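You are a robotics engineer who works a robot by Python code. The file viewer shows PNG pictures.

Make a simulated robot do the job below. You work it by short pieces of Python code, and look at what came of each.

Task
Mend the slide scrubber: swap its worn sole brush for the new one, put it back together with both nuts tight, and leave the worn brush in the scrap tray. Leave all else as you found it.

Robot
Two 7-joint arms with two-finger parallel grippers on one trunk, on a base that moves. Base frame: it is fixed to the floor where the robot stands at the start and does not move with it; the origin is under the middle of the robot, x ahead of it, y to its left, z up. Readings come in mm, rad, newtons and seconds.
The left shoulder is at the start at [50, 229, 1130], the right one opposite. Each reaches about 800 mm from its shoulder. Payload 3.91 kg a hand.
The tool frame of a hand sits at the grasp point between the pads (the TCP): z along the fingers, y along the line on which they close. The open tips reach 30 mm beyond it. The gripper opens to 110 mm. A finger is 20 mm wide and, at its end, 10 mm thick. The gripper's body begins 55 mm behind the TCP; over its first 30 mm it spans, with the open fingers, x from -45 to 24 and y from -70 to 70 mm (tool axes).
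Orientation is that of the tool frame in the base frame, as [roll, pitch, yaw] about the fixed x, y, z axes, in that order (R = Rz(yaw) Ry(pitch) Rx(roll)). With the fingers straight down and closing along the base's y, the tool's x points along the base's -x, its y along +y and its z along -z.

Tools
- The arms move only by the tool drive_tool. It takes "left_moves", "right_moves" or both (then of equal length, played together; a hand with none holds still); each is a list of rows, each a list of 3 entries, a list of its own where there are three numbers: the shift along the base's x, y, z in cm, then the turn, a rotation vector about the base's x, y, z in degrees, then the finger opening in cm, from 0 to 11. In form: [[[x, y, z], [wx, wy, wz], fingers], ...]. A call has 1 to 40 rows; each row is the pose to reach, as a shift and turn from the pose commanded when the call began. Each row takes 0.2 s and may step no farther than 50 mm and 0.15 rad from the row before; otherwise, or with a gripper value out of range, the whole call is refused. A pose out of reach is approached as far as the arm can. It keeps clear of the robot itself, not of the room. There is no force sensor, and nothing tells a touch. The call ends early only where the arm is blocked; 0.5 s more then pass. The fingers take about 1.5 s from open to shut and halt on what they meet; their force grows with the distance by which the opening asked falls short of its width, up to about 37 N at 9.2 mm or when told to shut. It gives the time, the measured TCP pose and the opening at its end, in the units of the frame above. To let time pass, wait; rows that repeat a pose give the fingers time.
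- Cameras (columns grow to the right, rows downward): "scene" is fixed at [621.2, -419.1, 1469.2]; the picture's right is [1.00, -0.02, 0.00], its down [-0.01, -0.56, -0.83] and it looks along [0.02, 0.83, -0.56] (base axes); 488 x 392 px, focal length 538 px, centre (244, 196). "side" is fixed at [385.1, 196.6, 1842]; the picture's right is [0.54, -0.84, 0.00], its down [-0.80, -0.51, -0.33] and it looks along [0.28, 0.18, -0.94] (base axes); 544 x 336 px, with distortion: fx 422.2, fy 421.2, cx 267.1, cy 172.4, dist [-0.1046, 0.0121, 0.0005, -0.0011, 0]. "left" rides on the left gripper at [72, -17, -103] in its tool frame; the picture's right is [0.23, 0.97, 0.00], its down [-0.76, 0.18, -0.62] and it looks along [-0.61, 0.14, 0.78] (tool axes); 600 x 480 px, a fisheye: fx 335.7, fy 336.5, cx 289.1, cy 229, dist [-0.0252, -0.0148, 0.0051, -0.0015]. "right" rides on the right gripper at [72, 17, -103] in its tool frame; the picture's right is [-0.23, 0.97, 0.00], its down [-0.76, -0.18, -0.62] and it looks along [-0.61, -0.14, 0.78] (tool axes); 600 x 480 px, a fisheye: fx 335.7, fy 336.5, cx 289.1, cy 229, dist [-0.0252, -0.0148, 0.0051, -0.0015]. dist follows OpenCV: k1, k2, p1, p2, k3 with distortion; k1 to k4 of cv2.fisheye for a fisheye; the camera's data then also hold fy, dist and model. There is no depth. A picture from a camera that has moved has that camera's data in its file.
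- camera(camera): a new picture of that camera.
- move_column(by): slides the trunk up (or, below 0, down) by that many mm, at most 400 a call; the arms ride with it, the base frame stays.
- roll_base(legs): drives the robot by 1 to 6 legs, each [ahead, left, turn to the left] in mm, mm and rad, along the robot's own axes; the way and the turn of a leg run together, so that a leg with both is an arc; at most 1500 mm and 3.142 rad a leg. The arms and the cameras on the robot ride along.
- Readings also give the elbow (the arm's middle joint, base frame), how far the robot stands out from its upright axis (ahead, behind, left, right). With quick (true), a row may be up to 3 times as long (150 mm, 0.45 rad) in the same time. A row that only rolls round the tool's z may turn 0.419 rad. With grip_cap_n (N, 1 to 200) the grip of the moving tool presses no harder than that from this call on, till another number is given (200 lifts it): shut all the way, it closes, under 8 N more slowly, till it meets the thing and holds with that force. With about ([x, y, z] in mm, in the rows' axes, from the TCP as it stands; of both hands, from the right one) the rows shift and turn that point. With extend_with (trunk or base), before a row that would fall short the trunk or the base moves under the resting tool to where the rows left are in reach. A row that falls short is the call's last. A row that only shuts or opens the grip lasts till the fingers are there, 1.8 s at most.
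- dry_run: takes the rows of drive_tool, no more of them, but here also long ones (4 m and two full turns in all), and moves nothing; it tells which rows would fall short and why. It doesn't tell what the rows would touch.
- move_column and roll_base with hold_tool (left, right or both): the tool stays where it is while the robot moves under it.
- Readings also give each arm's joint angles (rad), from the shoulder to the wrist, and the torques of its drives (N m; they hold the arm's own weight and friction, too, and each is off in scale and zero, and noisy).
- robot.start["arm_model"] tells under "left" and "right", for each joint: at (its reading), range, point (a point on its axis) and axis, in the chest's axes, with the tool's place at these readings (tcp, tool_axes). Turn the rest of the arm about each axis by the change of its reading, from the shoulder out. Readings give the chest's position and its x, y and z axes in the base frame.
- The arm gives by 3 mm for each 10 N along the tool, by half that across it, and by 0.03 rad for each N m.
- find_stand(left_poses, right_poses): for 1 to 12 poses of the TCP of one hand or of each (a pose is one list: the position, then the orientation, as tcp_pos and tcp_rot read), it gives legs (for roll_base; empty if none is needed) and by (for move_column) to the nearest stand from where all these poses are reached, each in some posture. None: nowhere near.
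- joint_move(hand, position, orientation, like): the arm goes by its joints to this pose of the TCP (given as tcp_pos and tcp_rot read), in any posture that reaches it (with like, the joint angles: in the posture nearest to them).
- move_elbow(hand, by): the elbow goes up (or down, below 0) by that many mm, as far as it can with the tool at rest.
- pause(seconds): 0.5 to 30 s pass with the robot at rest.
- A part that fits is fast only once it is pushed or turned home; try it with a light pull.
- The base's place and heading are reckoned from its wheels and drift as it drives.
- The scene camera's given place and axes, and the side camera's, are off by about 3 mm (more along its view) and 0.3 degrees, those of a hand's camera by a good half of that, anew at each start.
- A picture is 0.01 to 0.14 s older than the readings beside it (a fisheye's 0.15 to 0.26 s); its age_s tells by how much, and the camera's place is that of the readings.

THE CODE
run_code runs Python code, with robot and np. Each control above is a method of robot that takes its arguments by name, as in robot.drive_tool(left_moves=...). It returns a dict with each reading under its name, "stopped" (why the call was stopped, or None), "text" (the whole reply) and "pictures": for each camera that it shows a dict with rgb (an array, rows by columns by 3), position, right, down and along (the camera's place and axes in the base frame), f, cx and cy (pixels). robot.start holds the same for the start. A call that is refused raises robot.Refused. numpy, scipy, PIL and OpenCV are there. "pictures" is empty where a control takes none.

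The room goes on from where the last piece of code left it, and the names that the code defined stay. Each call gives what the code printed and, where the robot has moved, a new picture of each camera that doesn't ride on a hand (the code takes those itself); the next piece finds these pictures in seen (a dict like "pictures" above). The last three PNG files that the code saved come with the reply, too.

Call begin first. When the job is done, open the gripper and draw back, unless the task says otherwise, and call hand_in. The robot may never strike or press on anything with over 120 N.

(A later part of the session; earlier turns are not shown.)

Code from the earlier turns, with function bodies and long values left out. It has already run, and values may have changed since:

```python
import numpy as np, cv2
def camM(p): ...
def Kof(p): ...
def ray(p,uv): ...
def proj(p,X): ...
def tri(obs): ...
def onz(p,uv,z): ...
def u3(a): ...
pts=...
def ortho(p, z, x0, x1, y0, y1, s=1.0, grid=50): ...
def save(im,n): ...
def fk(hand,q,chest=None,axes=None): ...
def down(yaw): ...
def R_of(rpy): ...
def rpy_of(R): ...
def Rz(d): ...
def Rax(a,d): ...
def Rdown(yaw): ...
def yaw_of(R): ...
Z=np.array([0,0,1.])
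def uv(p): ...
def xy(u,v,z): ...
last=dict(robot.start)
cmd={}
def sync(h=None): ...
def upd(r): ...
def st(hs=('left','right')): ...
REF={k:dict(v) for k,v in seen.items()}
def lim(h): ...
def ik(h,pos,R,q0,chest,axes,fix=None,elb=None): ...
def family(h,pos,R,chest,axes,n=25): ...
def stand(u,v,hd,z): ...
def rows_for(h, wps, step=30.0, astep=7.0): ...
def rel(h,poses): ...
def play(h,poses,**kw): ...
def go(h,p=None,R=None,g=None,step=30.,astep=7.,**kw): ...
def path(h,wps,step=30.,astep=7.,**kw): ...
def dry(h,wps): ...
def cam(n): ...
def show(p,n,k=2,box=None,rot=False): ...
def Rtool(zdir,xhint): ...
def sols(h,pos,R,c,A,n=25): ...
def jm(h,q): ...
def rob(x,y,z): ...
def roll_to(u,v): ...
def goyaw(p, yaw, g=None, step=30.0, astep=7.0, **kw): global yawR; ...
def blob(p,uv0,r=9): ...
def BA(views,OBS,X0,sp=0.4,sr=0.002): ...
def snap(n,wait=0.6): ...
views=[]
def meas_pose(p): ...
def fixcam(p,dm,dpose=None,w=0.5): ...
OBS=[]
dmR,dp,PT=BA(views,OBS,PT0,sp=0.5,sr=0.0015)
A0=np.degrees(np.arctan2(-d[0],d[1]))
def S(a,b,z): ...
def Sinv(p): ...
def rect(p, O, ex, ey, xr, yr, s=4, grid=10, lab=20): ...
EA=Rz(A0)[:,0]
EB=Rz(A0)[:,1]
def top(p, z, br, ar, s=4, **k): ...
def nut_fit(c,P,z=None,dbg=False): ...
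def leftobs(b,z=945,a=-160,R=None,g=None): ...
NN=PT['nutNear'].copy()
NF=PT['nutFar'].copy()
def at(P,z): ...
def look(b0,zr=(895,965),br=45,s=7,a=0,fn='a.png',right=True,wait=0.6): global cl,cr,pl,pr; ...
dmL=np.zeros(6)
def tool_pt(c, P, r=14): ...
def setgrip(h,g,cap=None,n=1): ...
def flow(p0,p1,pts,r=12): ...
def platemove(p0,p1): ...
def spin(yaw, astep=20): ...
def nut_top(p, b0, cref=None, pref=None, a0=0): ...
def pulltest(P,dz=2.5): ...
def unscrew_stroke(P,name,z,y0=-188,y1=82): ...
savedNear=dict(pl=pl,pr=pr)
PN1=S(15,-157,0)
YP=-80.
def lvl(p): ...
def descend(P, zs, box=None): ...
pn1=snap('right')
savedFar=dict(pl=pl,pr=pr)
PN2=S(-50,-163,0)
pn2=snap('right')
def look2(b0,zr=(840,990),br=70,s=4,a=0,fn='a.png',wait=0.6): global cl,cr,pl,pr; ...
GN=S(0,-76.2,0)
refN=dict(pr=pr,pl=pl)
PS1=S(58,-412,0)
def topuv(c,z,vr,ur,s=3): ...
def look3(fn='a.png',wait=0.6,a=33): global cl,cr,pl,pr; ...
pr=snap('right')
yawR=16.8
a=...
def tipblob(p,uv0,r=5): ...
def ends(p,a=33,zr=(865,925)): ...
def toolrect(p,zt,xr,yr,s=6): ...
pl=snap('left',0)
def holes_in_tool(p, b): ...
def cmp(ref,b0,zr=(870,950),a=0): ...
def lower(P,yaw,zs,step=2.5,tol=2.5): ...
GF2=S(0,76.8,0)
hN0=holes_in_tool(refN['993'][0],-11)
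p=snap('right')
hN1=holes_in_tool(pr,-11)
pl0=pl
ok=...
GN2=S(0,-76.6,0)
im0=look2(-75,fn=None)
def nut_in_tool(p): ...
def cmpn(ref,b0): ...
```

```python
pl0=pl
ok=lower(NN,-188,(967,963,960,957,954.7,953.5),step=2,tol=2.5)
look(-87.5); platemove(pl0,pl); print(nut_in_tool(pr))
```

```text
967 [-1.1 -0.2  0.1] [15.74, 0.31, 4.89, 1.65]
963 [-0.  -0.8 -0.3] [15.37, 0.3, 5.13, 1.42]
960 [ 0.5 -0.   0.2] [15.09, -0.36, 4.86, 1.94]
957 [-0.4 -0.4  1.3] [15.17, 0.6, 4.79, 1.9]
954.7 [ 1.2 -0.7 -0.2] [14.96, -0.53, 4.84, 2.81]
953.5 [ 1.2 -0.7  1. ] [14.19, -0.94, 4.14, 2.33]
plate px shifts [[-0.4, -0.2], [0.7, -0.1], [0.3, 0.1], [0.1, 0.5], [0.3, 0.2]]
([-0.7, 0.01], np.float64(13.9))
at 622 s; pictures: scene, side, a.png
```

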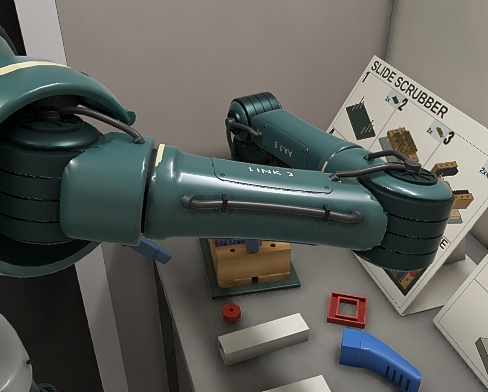

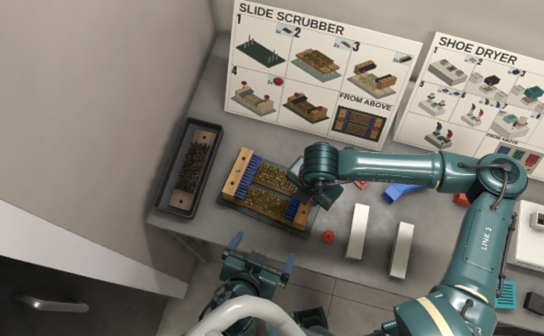

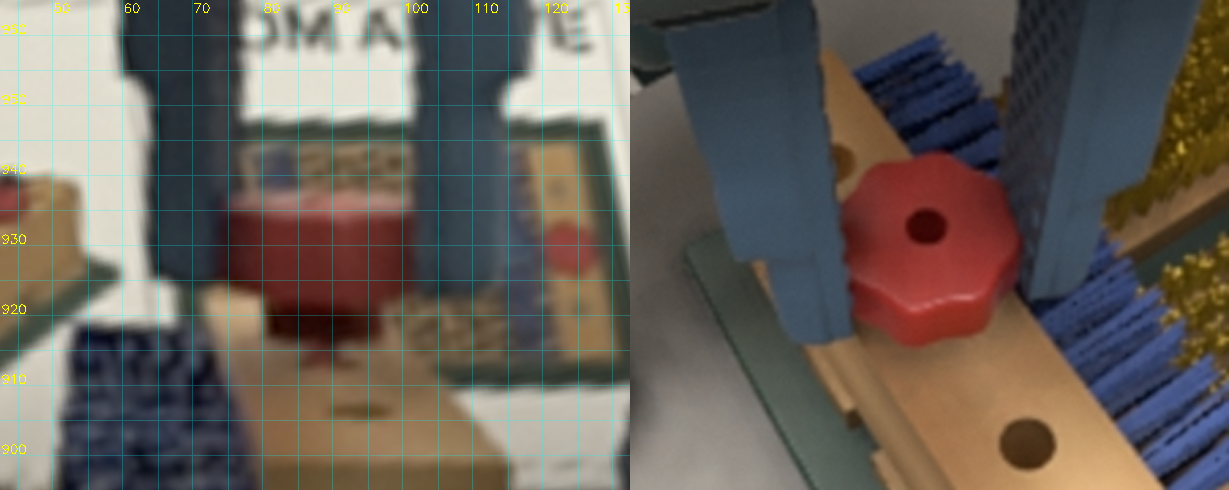

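```python
goyaw(at(NN,954.7),-188); setgrip('right',4.6)
pl0=snap('left'); cl0=fixcam(pl0,dmL); h0=nut_top(pl0,-87.5); print('start',h0)
def screw_stroke(P,z,b0,y0=82,y1=-188,press=1.5,astep=12):
    goyaw(at(P,z),yawR); spin(y0); setgrip('right',0); o=last['right_opening']
    goyaw(at(P,z-press),y0)
    ok=spin(y1,astep=astep); upd(robot.pause(seconds=0.5))
    tq=last['right_joint torques'][6]; ye=(yaw_of(R_of(last['right_tcp_rot']))-y1+180)%360-180; o2=last['right_opening']
    goyaw(at(P,z-0.7),y1); setgrip('right',4.6)
    p=snap('left'); h=nut_top(p,b0); print('open',o,o2,'tq7',tq,'yaw err %.2f'%ye,'nut',h); platemove(pl0,p)
    return ok,h
z=954.7; done=0
for k in range(4):
    ok,h=screw_stroke(NN,z,-87.5); done+=270
    z=954.7-(h0[0]-h[0])
    if not ok: break
look(-87.5); print(nut_in_tool(pr))
```

```text
start (np.float64(934.7), np.float64(916.5))
open 26.8 26.8 tq7 -0.02 yaw err -0.19 nut (np.float64(933.4), np.float64(915.2))
plate px shifts [[0.5, 0.2], [-0.6, 0.3], [0.0, -0.1], [0.1, 0.0], [-0.1, -0.1]]
open 26.6 26.6 tq7 0.11 yaw err -0.14 nut (np.float64(932.6), np.float64(914.2))
plate px shifts [[0.0, -0.0], [-0.0, 0.1], [0.0, -0.0], [0.0, -0.0], [-0.0, 0.0]]
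open 26.6 26.6 tq7 0.06 yaw err 0.04 nut (np.float64(932.1), np.float64(914.0))
plate px shifts [[-0.2, -0.1], [0.3, -0.1], [-0.0, 0.1], [0.0, -0.0], [0.1, 0.0]]
open 26.7 26.7 tq7 0.08 yaw err -0.08 nut (np.float64(931.0), np.float64(913.6))
plate px shifts [[0.3, 0.2], [-0.5, 0.3], [-0.0, 0.1], [0.2, 0.0], [-0.0, -0.1]]
([0.87, 1.05], np.float64(14.0))
at 675 s; pictures: scene, side, a.png
```

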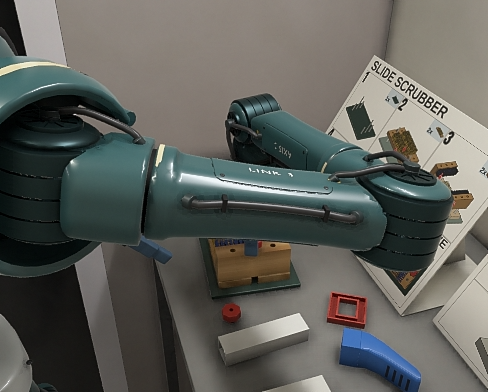

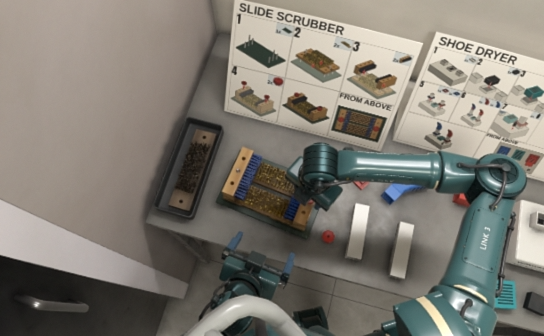

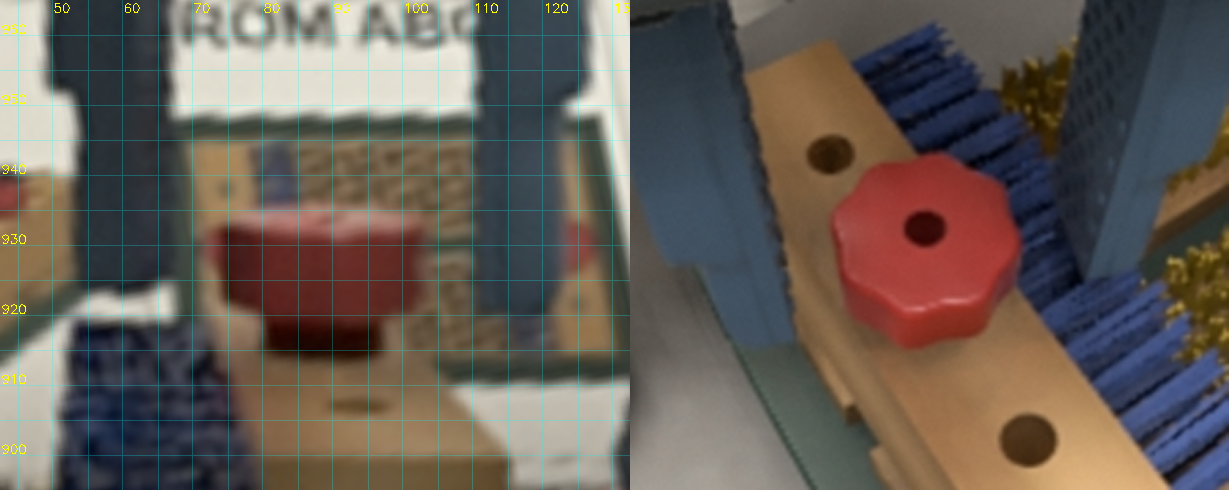

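```python
def lobe_phase(p):
    # phase of the nut's eight lobes in the hand (deg, mod 45), from its top face in the hand camera
    c=fixcam(p,dmR); R=c['bR']; (x,y),_=nut_in_tool(p); O=c['bp']+R@np.array([x,y,15.5])
    ang=np.radians(np.r_[np.arange(125,236,2.5)]); rr=np.arange(10,18,0.1)
    P=O+(rr[None,:,None]*(np.cos(ang)[:,None,None]*R[:,0]+np.sin(ang)[:,None,None]*R[:,1]))
    m=proj(c,P.reshape(-1,3)).reshape(len(ang),len(rr),2).astype(np.float32)
    im=cv2.remap(p['rgb'],m[...,0],m[...,1],cv2.INTER_LINEAR).astype(float)
    red=(im[...,0]-im[...,1])/(im[...,0]+im[...,1]+10); th=0.5*(red[:,:5].mean(1)+red[:,-5:].mean(1))
    rad=10+0.1*(red>th[:,None]).sum(1)
    A=np.c_[np.ones_like(ang),np.cos(ang),np.sin(ang),np.cos(8*ang),np.sin(8*ang)]; k=np.linalg.lstsq(A,rad,rcond=None)[0]
    return round(float(np.degrees(np.arctan2(k[4],k[3]))/8%45),1)
def tighten(P,z,b0,y0=82,y1=-188,dy=15,tqmax=0.45,start=None):
    if start is None:
        goyaw(at(P,z),yawR); spin(y0); setgrip('right',0); goyaw(at(P,z-0.8),y0)
    y=yawR
    while y>y1+1:
        y-=dy; goyaw(None,y,astep=5); p=snap('right',0.5); q=snap('left',0)
        tq=last['right_joint torques'][6]; ye=(yaw_of(R_of(last['right_tcp_rot']))-y+180)%360-180
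        f=flow(pl0,q,proj(cl0,np.array([S(-74,118,848),S(-74,-118,848),S(-58,-b0*0.5,880)])))
        print(y,'tq7',tq,'yaw err %.2f'%ye,'open',last['right_opening'],'lobes',lobe_phase(p),'plate',np.abs(f).max().round(1))
        if abs(tq)>tqmax or np.abs(f).max()>2.5 or last['right_opening']>28: return True
    return False
r=tighten(NN,950.8,-87.5); print(r); look(-87.5)
```

```text
67 tq7 0.04 yaw err -0.04 open 26.7 lobes 24.8 plate 0.2
52 tq7 0.08 yaw err -0.17 open 26.7 lobes 18.2 plate 0.2
37 tq7 0.05 yaw err -0.07 open 26.7 lobes 24.0 plate 0.2
22 tq7 0.05 yaw err -0.19 open 26.7 lobes 21.4 plate 1.5
7 tq7 0.13 yaw err -0.32 open 26.7 lobes 23.6 plate 0.6
-8 tq7 0.07 yaw err -0.23 open 26.7 lobes 25.7 plate 0.2
-23 tq7 0.1 yaw err -0.07 open 26.7 lobes 24.8 plate 0.2
-38 tq7 0.09 yaw err -0.25 open 26.7 lobes 25.0 plate 0.3
-53 tq7 0.09 yaw err -0.09 open 26.7 lobes 18.1 plate 0.5
-68 tq7 0.08 yaw err 0.24 open 26.7 lobes 22.1 plate 0.6
-83 tq7 0.11 yaw err 0.35 open 26.7 lobes 23.4 plate 0.9
-98 tq7 -0.11 yaw err -0.12 open 26.7 lobes 28.1 plate 0.3
-113 tq7 0.08 yaw err 0.04 open 26.7 lobes 18.3 plate 0.6
-128 tq7 0.03 yaw err 0.14 open 26.7 lobes 28.2 plate 0.8
-143 tq7 0.06 yaw err 0.07 open 26.7 lobes 19.6 plate 0.5
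-158 tq7 0.0 yaw err 0.00 open 26.7 lobes 21.2 plate 0.3
-173 tq7 0.07 yaw err 0.05 open 26.7 lobes 26.0 plate 0.3
-188 tq7 0.0 yaw err 0.38 open 26.7 lobes 20.6 plate 0.1
False
at 706 s; pictures: scene, side, a.png
```

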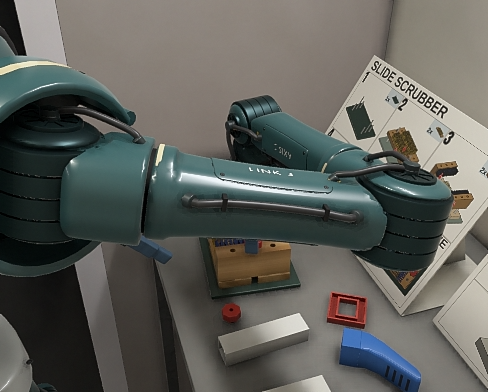

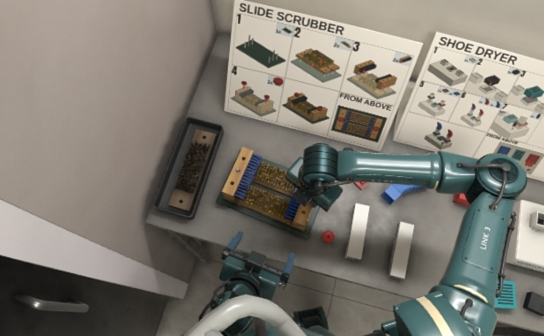

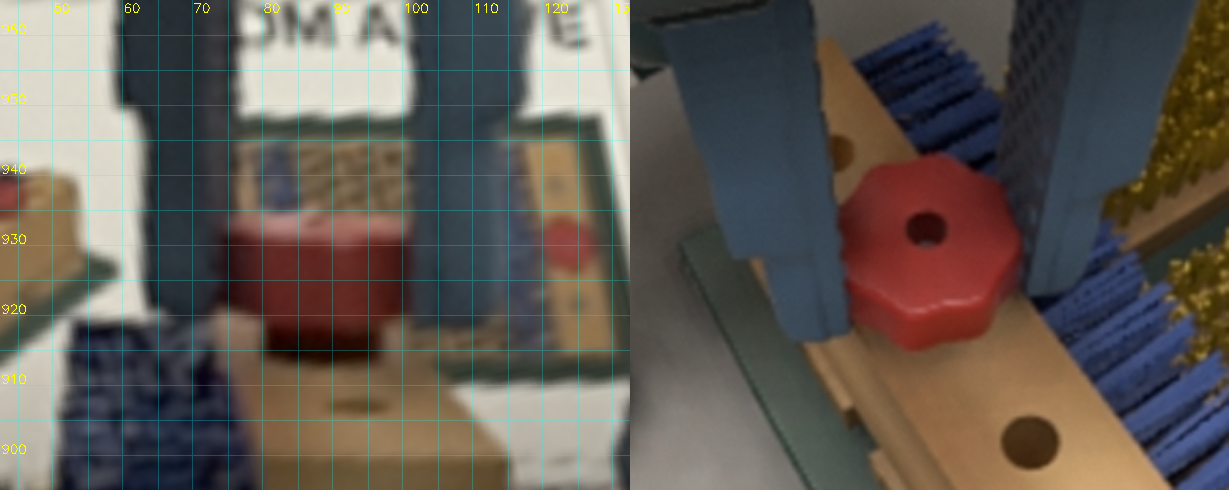

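```python
setgrip('right',4.6); p=snap('left'); print(nut_top(p,-87.5))
r=tighten(NN,950.5,-87.5); print(r); look(-87.5)
```

```text
(np.float64(930.1), np.float64(912.9))
67 tq7 0.06 yaw err -0.22 open 26.6 lobes 25.9 plate 0.5
52 tq7 0.08 yaw err 0.00 open 26.6 lobes 19.0 plate 0.8
37 tq7 0.13 yaw err 0.16 open 26.6 lobes 23.7 plate 0.3
22 tq7 0.18 yaw err -0.19 open 26.6 lobes 22.5 plate 0.4
7 tq7 0.18 yaw err -0.03 open 26.6 lobes 23.2 plate 0.9
-8 tq7 0.18 yaw err -0.11 open 26.6 lobes 26.4 plate 0.1
-23 tq7 0.24 yaw err 0.05 open 26.6 lobes 25.0 plate 0.3
-38 tq7 0.28 yaw err 0.27 open 26.6 lobes 26.0 plate 0.4
-53 tq7 0.3 yaw err 0.14 open 26.6 lobes 17.5 plate 0.3
-68 tq7 0.29 yaw err -0.04 open 26.6 lobes 22.4 plate 0.5
-83 tq7 0.33 yaw err 0.06 open 26.6 lobes 23.6 plate 0.4
-98 tq7 0.37 yaw err 0.28 open 26.6 lobes 28.8 plate 0.3
-113 tq7 0.41 yaw err 0.09 open 26.6 lobes 21.6 plate 0.7
-128 tq7 0.35 yaw err 0.14 open 26.6 lobes 27.0 plate 0.7
-143 tq7 0.43 yaw err 0.41 open 26.6 lobes 17.8 plate 0.4
-158 tq7 0.57 yaw err 0.23 open 26.6 lobes 19.9 plate 0.4
True
at 736 s; pictures: scene, side, a.png
```

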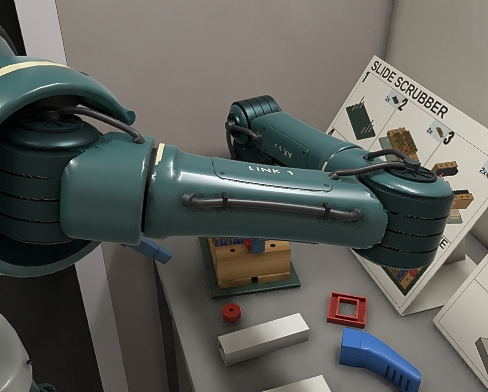

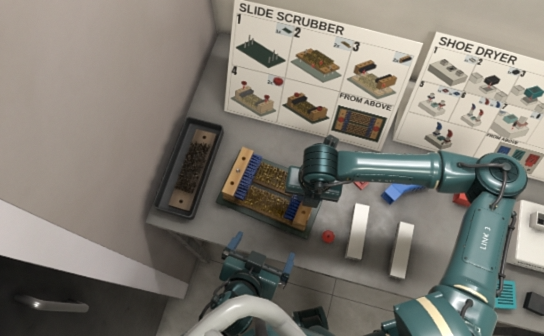

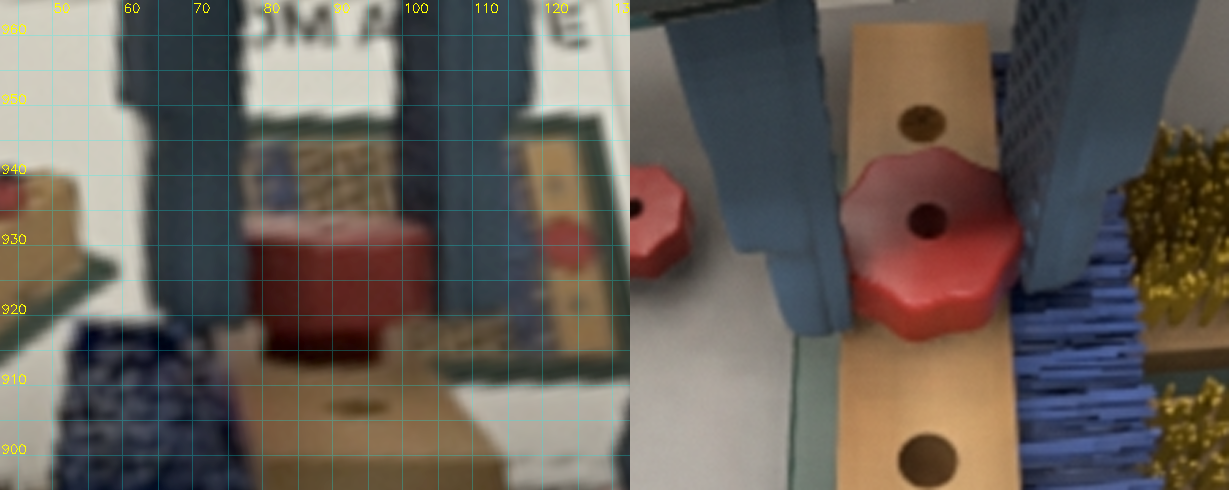

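```python
def tq7(nr=5):
    v=[]
    for i in range(nr): upd(robot.pause(seconds=0.5)); v.append(last['right_joint torques'][6])
    return v
print('now',tq7())
goyaw(None,-148,astep=2); print('eased',tq7())
for y in (-158,-168,-178):
    goyaw(None,y,astep=2); v=tq7(); p=snap('right',0); print(y,v,'open',last['right_opening'],'lobes',lobe_phase(p),'yaw err %.2f'%((yaw_of(R_of(last['right_tcp_rot']))-y+180)%360-180))
    if np.mean(v)>0.65: break
look(-87.5); platemove(pl0,pl)
```

```text
now [0.35, 0.32, 0.18, 0.14, 0.16]
eased [-0.34, -0.19, -0.13, -0.09, -0.05]
-158 [0.55, 0.3, 0.12, 0.14, 0.06] open 26.6 lobes 21.0 yaw err 0.12
-168 [0.57, 0.42, 0.33, 0.27, 0.21] open 26.6 lobes 23.3 yaw err 0.32
-178 [0.5, 0.39, 0.29, 0.26, 0.14] open 26.6 lobes 24.4 yaw err 0.23
plate px shifts [[0.5, 0.2], [-0.5, 0.6], [0.5, -0.6], [0.7, -0.0], [0.8, -0.0]]
at 754 s; pictures: scene, side, a.png
```

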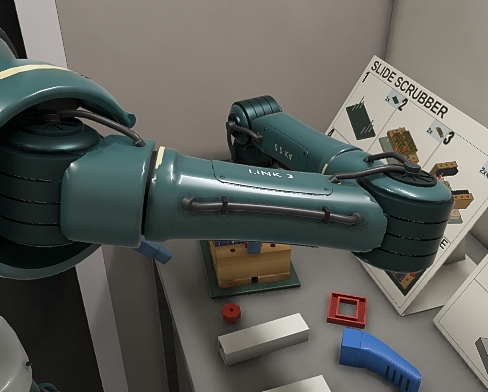

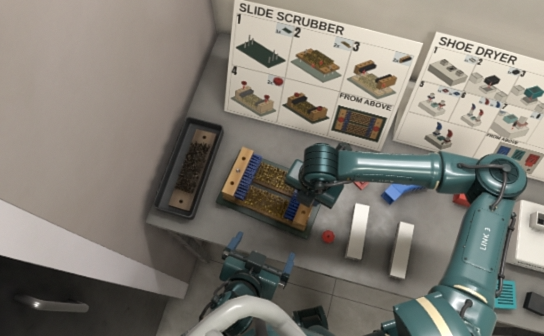

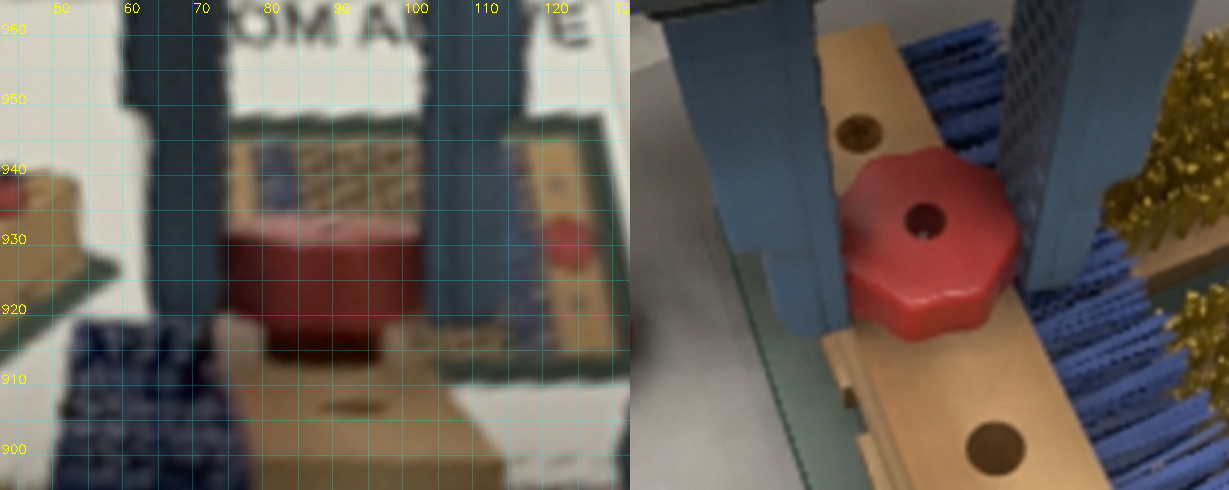

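```python
setgrip('right',4.6); pa=snap('right'); ha=nut_top(snap('left',0),-87.5)
upd(robot.pause(seconds=10)); pb=snap('right'); hb=nut_top(snap('left',0),-87.5)
print(lobe_phase(pa),lobe_phase(pb),ha,hb); nearTight=pb
goyaw(at(NN,1000),yawR)
goyaw(at(PN2,1000),YP); goyaw(at(PN2,900),YP,step=20); goyaw(at(PN2,877),YP,step=6)
print('before',nut_in_tool(snap('right')))
setgrip('right',0,n=2); print('gripped',nut_in_tool(snap('right')),last['right_opening'])
goyaw(at(PN2,890),YP,step=5); goyaw(at(PN2,1005),YP); goyaw(at(NF,1005),10)
leftobs(25); upd(robot.move_elbow(hand='left',by=-20)); print(uv(last['left_elbow']))
goyaw(at(NF,980),10,step=5)
im1=look(87.5,fn=None); print('held',nut_in_tool(pr),lvl(pr)-cmd['right'][0])
save(cmpn(savedFar,87.5),'a.png')
```

```text
23.9 23.5 (np.float64(929.7), np.float64(912.8)) (np.float64(929.6), np.float64(912.7))
before ([0.72, -0.05], np.float64(13.6))
gripped ([0.7, 0.13], np.float64(13.1)) 27.0
left elbow [185.6 348.2 944.6] [0.141, 0.405, -0.887, 2.358, 0.093, -1.367, 0.405]
[172.6 293.6 932. ]
held ([0.97, -0.01], np.float64(14.2)) [ 0.3  0.1 -0. ]
at 784 s; pictures: scene, side, a.png
```

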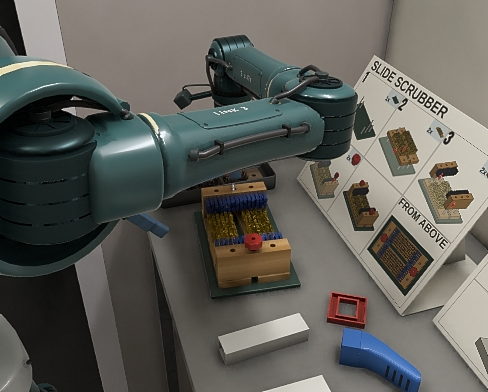

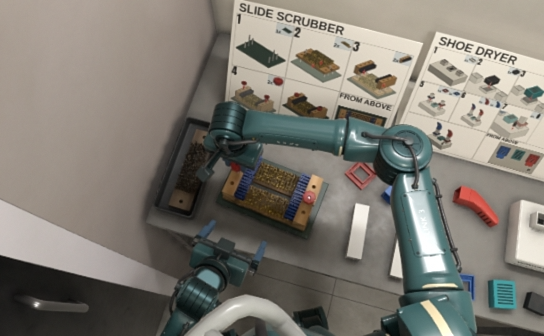

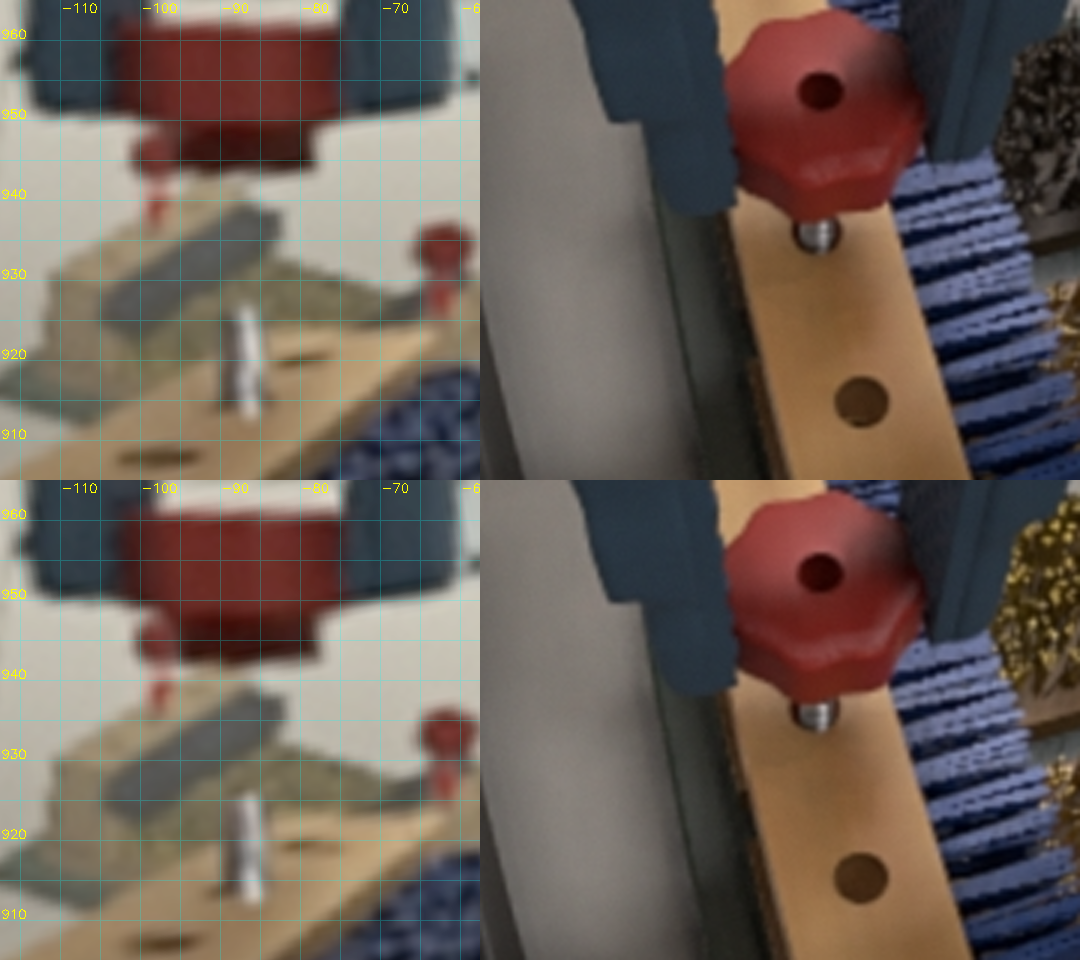

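```python
NF2=NF+0.6*EA+0.4*EB; pl0=pl
ok=lower(NF2,10,(967,963,960,957,954.7,953.5),step=2,tol=2.8)
look(87.5); platemove(pl0,pl); print(nut_in_tool(pr))
```

```text
967 [-0.3 -0.3 -0.4] [19.94, -0.86, 5.08, 0.75]
963 [-0.7  1.  -0.3] [20.87, -0.72, 5.28, 0.7]
960 [-0.8 -1.1  0.3] [20.6, -0.75, 5.08, 0.86]
957 [-1.2  0.2 -0.4] [20.42, 0.06, 4.87, 0.61]
954.7 [-0.9 -0.8  1.1] [19.32, -0.26, 4.07, 0.45]
953.5 [-0.9 -0.8  2.3] [18.69, 0.16, 3.45, -0.52]
plate px shifts [[-0.2, -0.1], [0.6, -0.0], [0.0, 0.4], [0.1, 0.1], [0.4, -0.0]]
([0.93, 0.01], np.float64(14.1))
at 792 s; pictures: scene, side, a.png
```

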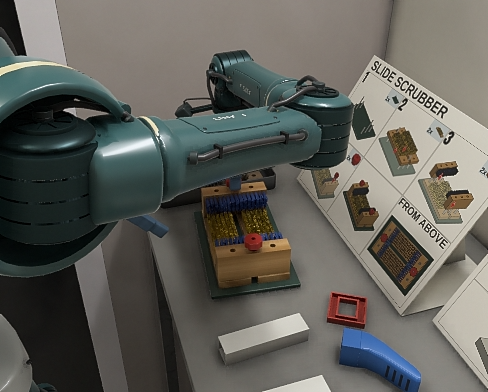

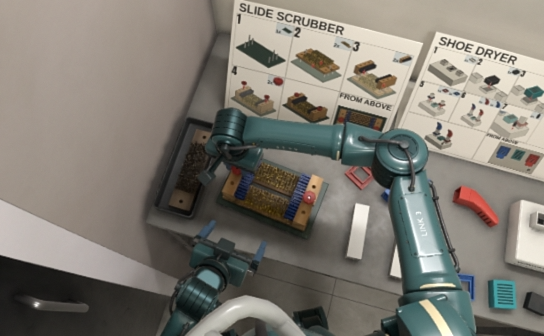

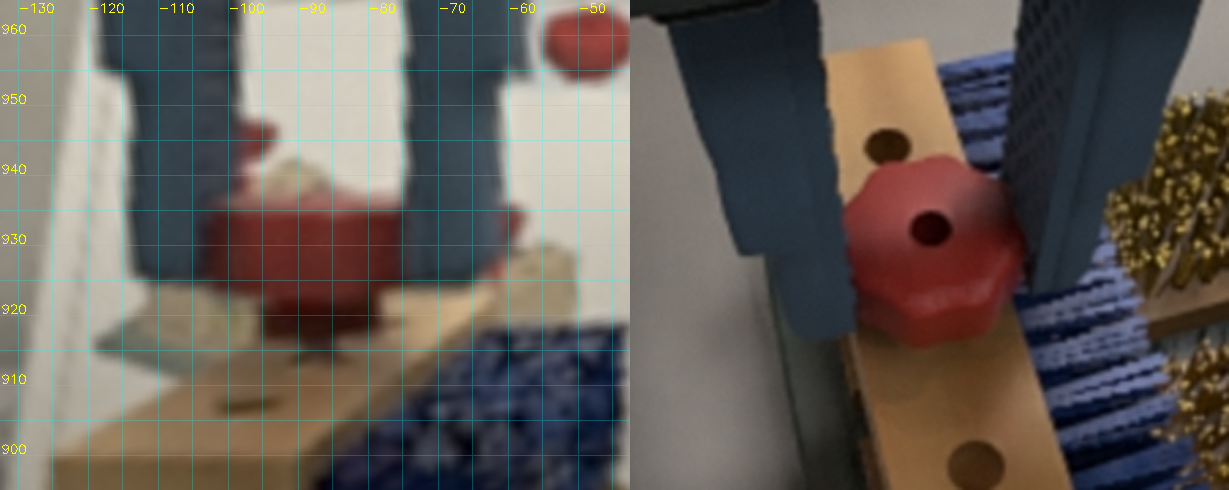

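```python
pl0=pl; cl0=fixcam(pl0,dmL); h0=nut_top(pl0,87.5); print('start',h0)
goyaw(at(NF,953.5),10); spin(-170,astep=12); goyaw(at(NF,954.2),-170); setgrip('right',4.6)
h=nut_top(snap('left'),87.5); print(h); doneF=180
for k in range(5):
    z=954.7-(h0[0]-h[0])
    ok,h=screw_stroke(NF,z,87.5,y0=55,y1=-170); doneF+=225
    if not ok: break
look(87.5); print(nut_in_tool(pr),doneF)
```

```text
start (np.float64(934.9), np.float64(917.3))
(np.float64(934.3), np.float64(916.2))
open 26.9 26.9 tq7 -0.07 yaw err 0.03 nut (np.float64(933.7), np.float64(915.6))
plate px shifts [[-0.4, -0.2], [0.1, -0.3], [-0.2, -0.1], [-0.0, -0.3], [-0.1, -0.0]]
open 27.0 27.0 tq7 0.02 yaw err -0.20 nut (np.float64(932.9), np.float64(915.0))
plate px shifts [[0.0, 0.1], [-0.7, 0.1], [-0.4, -0.4], [-0.5, 0.3], [-0.5, 0.0]]
open 26.7 26.7 tq7 0.08 yaw err -0.26 nut (np.float64(932.1), np.float64(914.4))
plate px shifts [[-0.2, -0.1], [-0.5, 0.0], [-0.4, -0.5], [-0.5, -0.1], [-0.4, -0.0]]
open 27.1 27.0 tq7 0.08 yaw err -0.49 nut (np.float64(931.9), np.float64(914.3))
plate px shifts [[0.0, 0.1], [-0.9, 0.2], [-0.4, -0.4], [-0.5, 0.3], [-0.5, 0.0]]
open 26.6 26.6 tq7 0.11 yaw err -0.32 nut (np.float64(930.9), np.float64(913.5))
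plate px shifts [[-0.0, 0.2], [-0.8, 0.2], [-0.4, -0.3], [-0.6, 0.8], [-0.5, 0.1]]
([0.15, -0.8], np.float64(14.0)) 1305
at 856 s; pictures: scene, side, a.png
```

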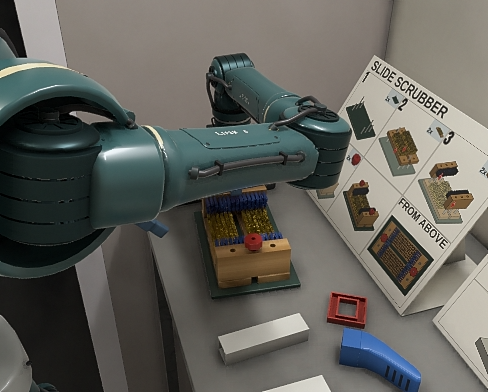

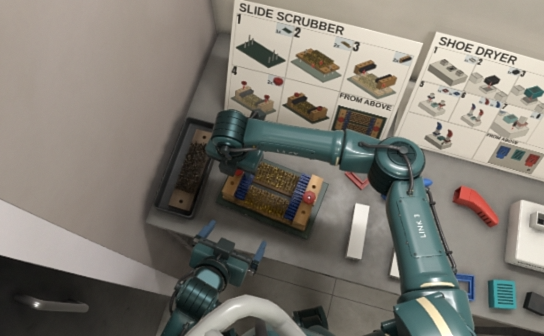

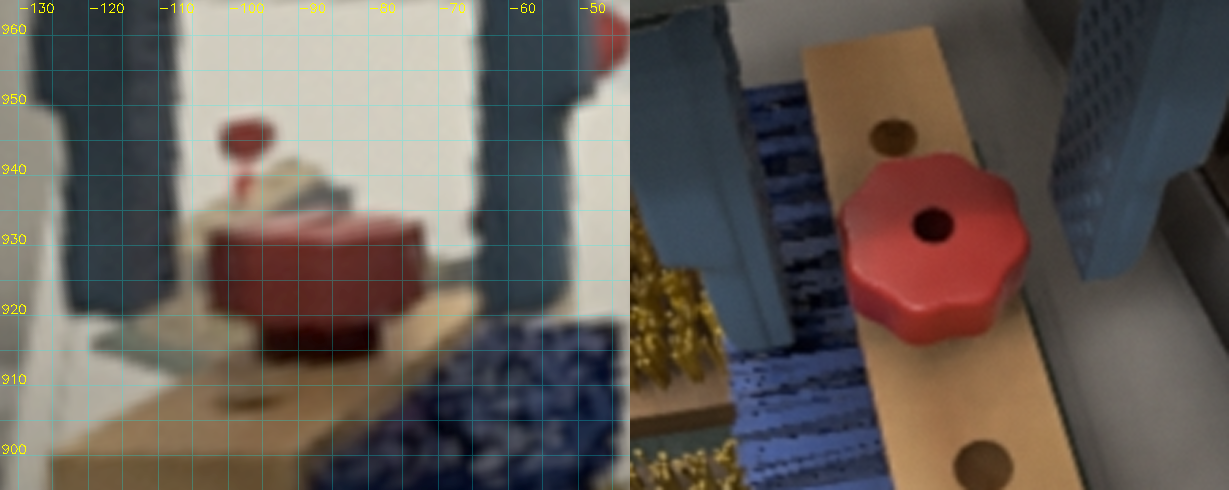

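```python
r=tighten(NF,950.5,87.5,y0=55,y1=-215,tqmax=0.54); print(r)
if not r:
    setgrip('right',4.6); r=tighten(NF,950.3,87.5,y0=55,y1=-80,tqmax=0.54); print(r)
look(87.5)
```

```text
40 tq7 0.08 yaw err -0.26 open 26.8 lobes 23.9 plate 0.8
25 tq7 0.09 yaw err -0.10 open 26.8 lobes 25.4 plate 1.1
10 tq7 0.01 yaw err -0.05 open 26.8 lobes 24.9 plate 1.6
-5 tq7 0.1 yaw err 0.04 open 26.8 lobes 24.9 plate 0.8
-20 tq7 0.12 yaw err 0.03 open 26.8 lobes 29.0 plate 0.9
-35 tq7 0.1 yaw err -0.04 open 26.8 lobes 26.7 plate 1.0
-50 tq7 0.09 yaw err 0.29 open 26.8 lobes 22.6 plate 0.9
-65 tq7 0.08 yaw err 0.22 open 26.8 lobes 21.7 plate 1.0
-80 tq7 0.18 yaw err -0.13 open 26.8 lobes 23.1 plate 1.1
-95 tq7 0.24 yaw err 0.14 open 26.8 lobes 24.2 plate 0.8
-110 tq7 0.17 yaw err 0.07 open 26.8 lobes 26.1 plate 1.9
-125 tq7 0.27 yaw err 0.00 open 26.7 lobes 21.1 plate 1.2
-140 tq7 0.28 yaw err 0.22 open 26.7 lobes 25.6 plate 0.8
-155 tq7 0.38 yaw err -0.08 open 26.7 lobes 19.7 plate 1.3
-170 tq7 0.32 yaw err 0.26 open 26.7 lobes 24.2 plate 1.4
-185 tq7 0.42 yaw err 0.30 open 26.7 lobes 25.3 plate 0.7
-200 tq7 0.48 yaw err 0.23 open 26.7 lobes 23.6 plate 0.9
-215 tq7 0.39 yaw err 0.34 open 26.7 lobes 24.5 plate 0.6
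False
40 tq7 0.51 yaw err 0.60 open 26.5 lobes 22.2 plate 0.4
25 tq7 0.56 yaw err 0.30 open 26.5 lobes 22.3 plate 0.6
True
at 895 s; pictures: scene, side, a.png
```

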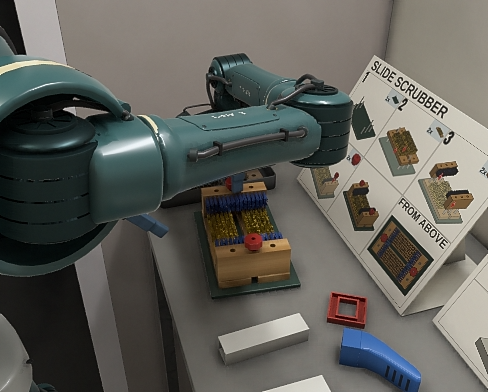

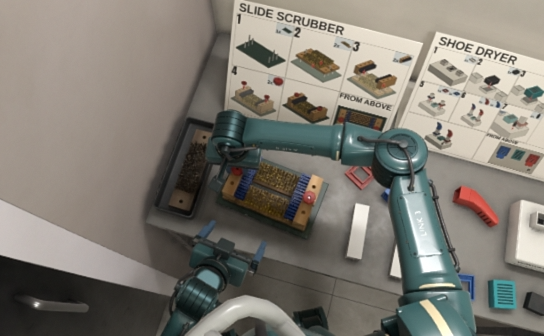

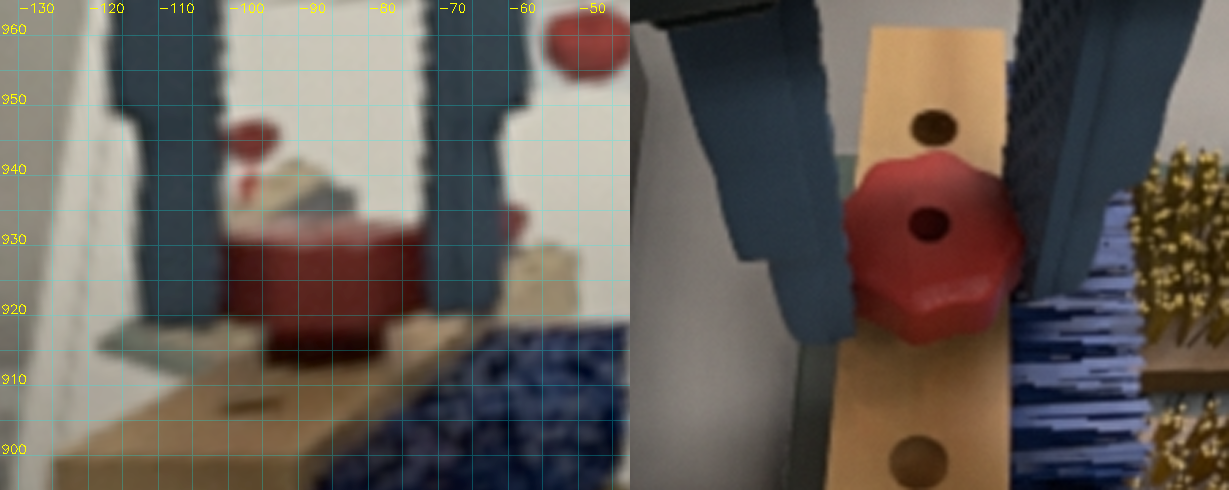

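```python
goyaw(None,15,astep=2); print(tq7(2))
setgrip('right',4.6); print(nut_top(snap('left'),87.5))
goyaw(at(NF,1020),yawR); setgrip('right',11)
v4=[]; idx=[3,5,2,1,0]; spec={0:(720,170,1040,-225),1:(700,150,1020,-170),2:(730,110,1030,-80),3:(720,150,1030,10),5:(720,170,1030,70)}
for i in idx:
    u,v,z,yw=spec[i]; goyaw(xy(u,v,z),yw); v4.append(snap('right'))
OB4=[]
for j,i in enumerate(idx):
    c=fixcam(v4[j],dmR)
    for ii,k,b in OBS:
        if ii==i and not k.startswith('new'):
            q,dia=blob(v4[j],proj(c,PT[k]),r=10); OB4.append((j,k,q))
def fit(vs,ob):
    _,_,P=BA(vs,ob,PT,sp=0.5,sr=0.0015); return P
Pn=fit(v4,OB4); Po=fit([views[i] for i in idx],[(idx.index(i),k,b) for i,k,b in OBS if i in idx and not k.startswith('new')])
for nm,P in (('was',Po),('now',Pn)):
    print(nm,{k:Sinv(v).round(1).tolist() for k,v in P.items()})
    print('  nut over block: near %.2f far %.2f'%(P['nutNear'][2]-(P['hNearB'][2]+P['hNearF'][2])/2,P['nutFar'][2]-(P['hFarB'][2]+P['hFarF'][2])/2))
save(np.vstack([np.hstack([views[i]['rgb'][:300][::-1,::-1],v4[idx.index(i)]['rgb'][:300][::-1,::-1]]) for i in (3,1)]),'a.png')
```

```text
[0.37, 0.49]
(np.float64(930.7), np.float64(913.3))
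rms px 0.211780181908686
sd mount [1.06, 0.87, 2.0] sd pt [0.43, 1.21, 3.57]
rms px 0.2062512360801385
sd mount [1.08, 0.89, 2.0] sd pt [0.44, 1.23, 3.63]
was {'hFarB': [33.1, 88.3, 913.7], 'hFarF': [-33.1, 88.3, 913.6], 'hNearB': [33.0, -88.4, 913.9], 'hNearF': [-33.4, -88.4, 914.8], 'nutFar': [0.0, 88.3, 933.0], 'nutNear': [-0.1, -88.4, 933.2]}
  nut over block: near 18.86 far 19.31
now {'hFarB': [33.5, 86.2, 918.1], 'hFarF': [-31.6, 86.8, 917.8], 'hNearB': [31.7, -87.9, 918.4], 'hNearF': [-33.4, -87.3, 919.0], 'nutFar': [0.3, 86.3, 936.8], 'nutNear': [0.0, -87.2, 937.0]}
  nut over block: near 18.37 far 18.89
at 918 s; pictures: scene, side, a.png
```

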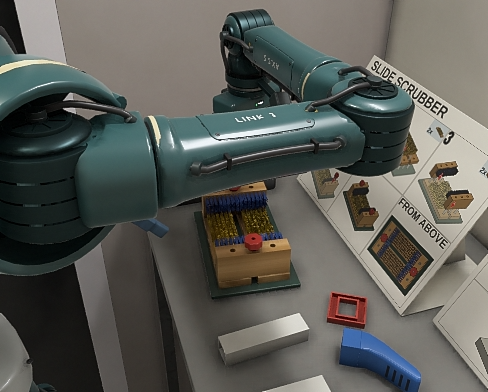

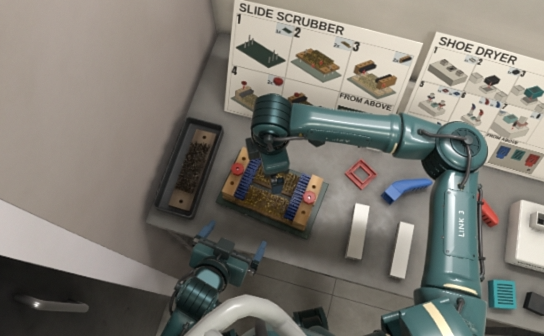

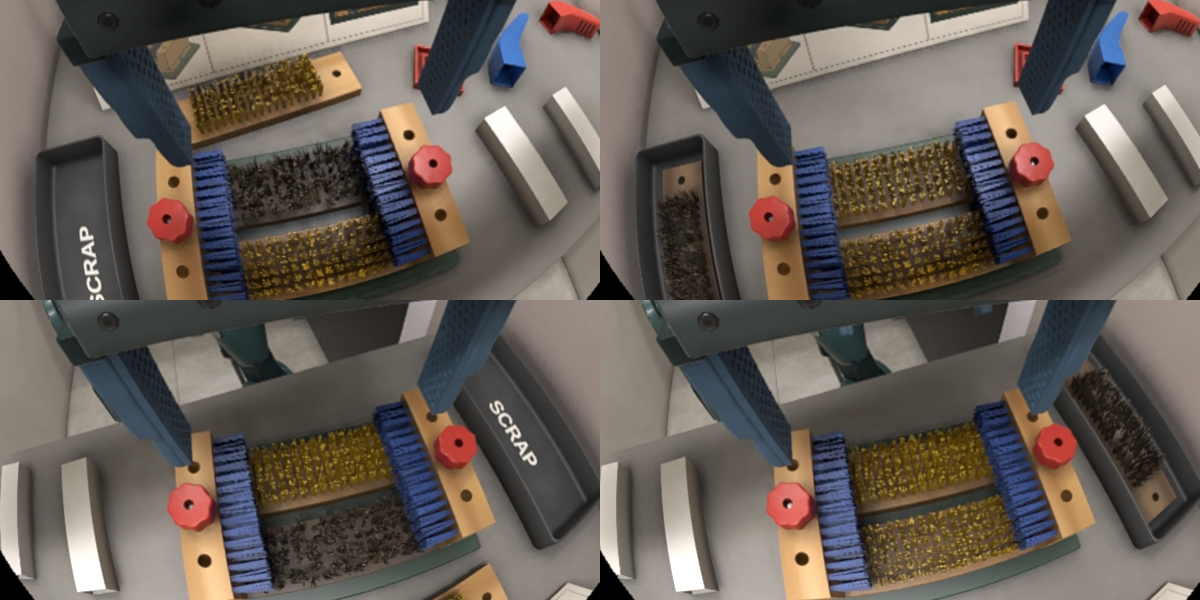

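```python
goyaw(xy(700,110,1160),20,astep=10)
pl=snap('left'); show(pl,'l.png',2,box=(100,0,560,300),rot=True)
roll_to(60,-120); st()
fs=snap('side'); fc=snap('scene',0)
a=np.vstack([REF['side']['rgb'][80:336,120:544],fs['rgb'][80:336,120:544]])
save(cv2.resize(a,None,fx=2.5,fy=2.5,interpolation=cv2.INTER_CUBIC),'a.png')
b=np.hstack([REF['scene']['rgb'][140:392,140:430],fc['rgb'][140:392,140:430]])
save(cv2.resize(b,None,fx=2.5,fy=2.5,interpolation=cv2.INTER_CUBIC),'b.png')
pts={'tray':(188,120),'tray2':(191,217),'plate':(307,237),'redframe':(361,174),'tube1':(356,205),'tube2':(402,224),'nozzleB':(388,198),'nozzleR':(458,192),'blueframe':(461,287),'card':(380,150)}
print(dict(zip(pts,flow(REF['side'],fs,list(pts.values()),r=6).round(1).tolist())))
```

```text
Traceback (most recent call last):
  File "code80", line 2, in <module>
    goyaw(xy(700,110,1160),20,astep=10)
    ~~~~~^^^^^^^^^^^^^^^^^^^^^^^^^^^^^^
  File "code23", line 15, in goyaw
    ok=play('right',poses[i:i+per],**kw)
  File "code7", line 20, in play
    r=upd(robot.drive_tool(**{h+'_moves':rel(h,ch)},**kw))
          ~~~~~~~~~~~~~~~~^^^^^^^^^^^^^^^^^^^^^^^^^^^^^^^
Refused: row 1 steps farther than a row can; nothing moved
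at 918 s; pictures: scene, side
```

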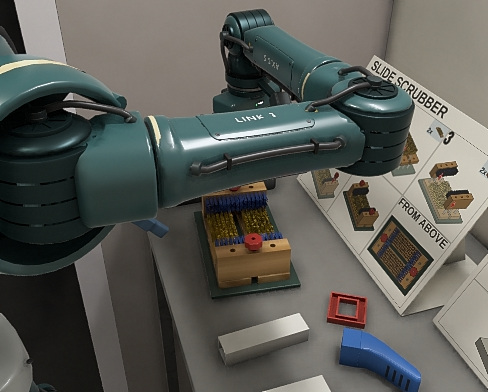

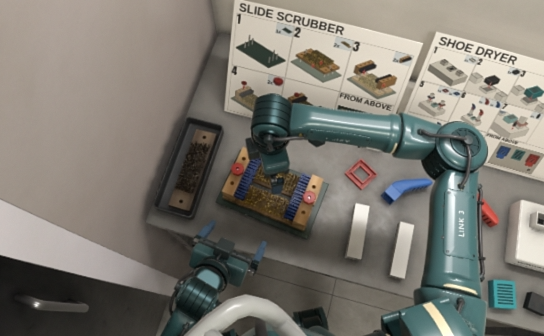

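```python
goyaw(xy(700,110,1160),20)
pl=snap('left'); show(pl,'l.png',2,box=(100,0,560,300),rot=True)
roll_to(60,-120); st()
fs=snap('side'); fc=snap('scene',0)
a=np.vstack([REF['side']['rgb'][80:336,120:544],fs['rgb'][80:336,120:544]])
save(cv2.resize(a,None,fx=2.5,fy=2.5,interpolation=cv2.INTER_CUBIC),'a.png')
b=np.hstack([REF['scene']['rgb'][140:392,140:430],fc['rgb'][140:392,140:430]])
save(cv2.resize(b,None,fx=2.5,fy=2.5,interpolation=cv2.INTER_CUBIC),'b.png')
pts={'tray':(188,120),'tray2':(191,217),'plate':(307,237),'redframe':(361,174),'tube1':(356,205),'tube2':(402,224),'nozzleB':(388,198),'nozzleR':(458,192),'blueframe':(461,287),'card':(380,150)}
print(dict(zip(pts,flow(REF['side'],fs,list(pts.values()),r=6).round(1).tolist())))
```

```text
left pos [302.7 154.8 944.5] err [0. 0. 0.] rerr [0.0, 0.0, 0.0] yaw 10.2 open 109.6 
   q [-0.026, 0.26, -0.737, 2.354, 0.052, -1.375, 0.182] elb uv [-52.8 157.5 931.2] 
   tq [4.35, -2.26, 1.35, 5.46, 0.04, 0.52, 0.02]
right pos [ 466.5  106.9 1160.2] err [0. 0. 0.] rerr [0.0, 0.0, 0.0] yaw 19.8 open 110.0 
   q [1.738, 0.684, -1.395, 1.895, -1.358, 1.792, -1.405] elb uv [ 525.5 -315.7 1280.9] 
   tq [16.04, -0.73, 4.87, -1.97, 0.26, 0.06, -0.03]
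t 928.2 base [90.1, -104.6, 0.832] chest z 1234.1 out [458.0, 295.0, 366.0, 472.0]
{'tray': [-0.0, -0.0], 'tray2': [-0.1, 0.1], 'plate': [1.6, 0.7], 'redframe': [0.1, 0.1], 'tube1': [0.1, 0.3], 'tube2': [0.1, 0.3], 'nozzleB': [0.1, 0.1], 'nozzleR': [-0.0, -0.1], 'blueframe': [49.2, 15.4], 'card': [0.0, -0.0]}
at 929 s; pictures: scene, side, l.png, a.png, b.png
```

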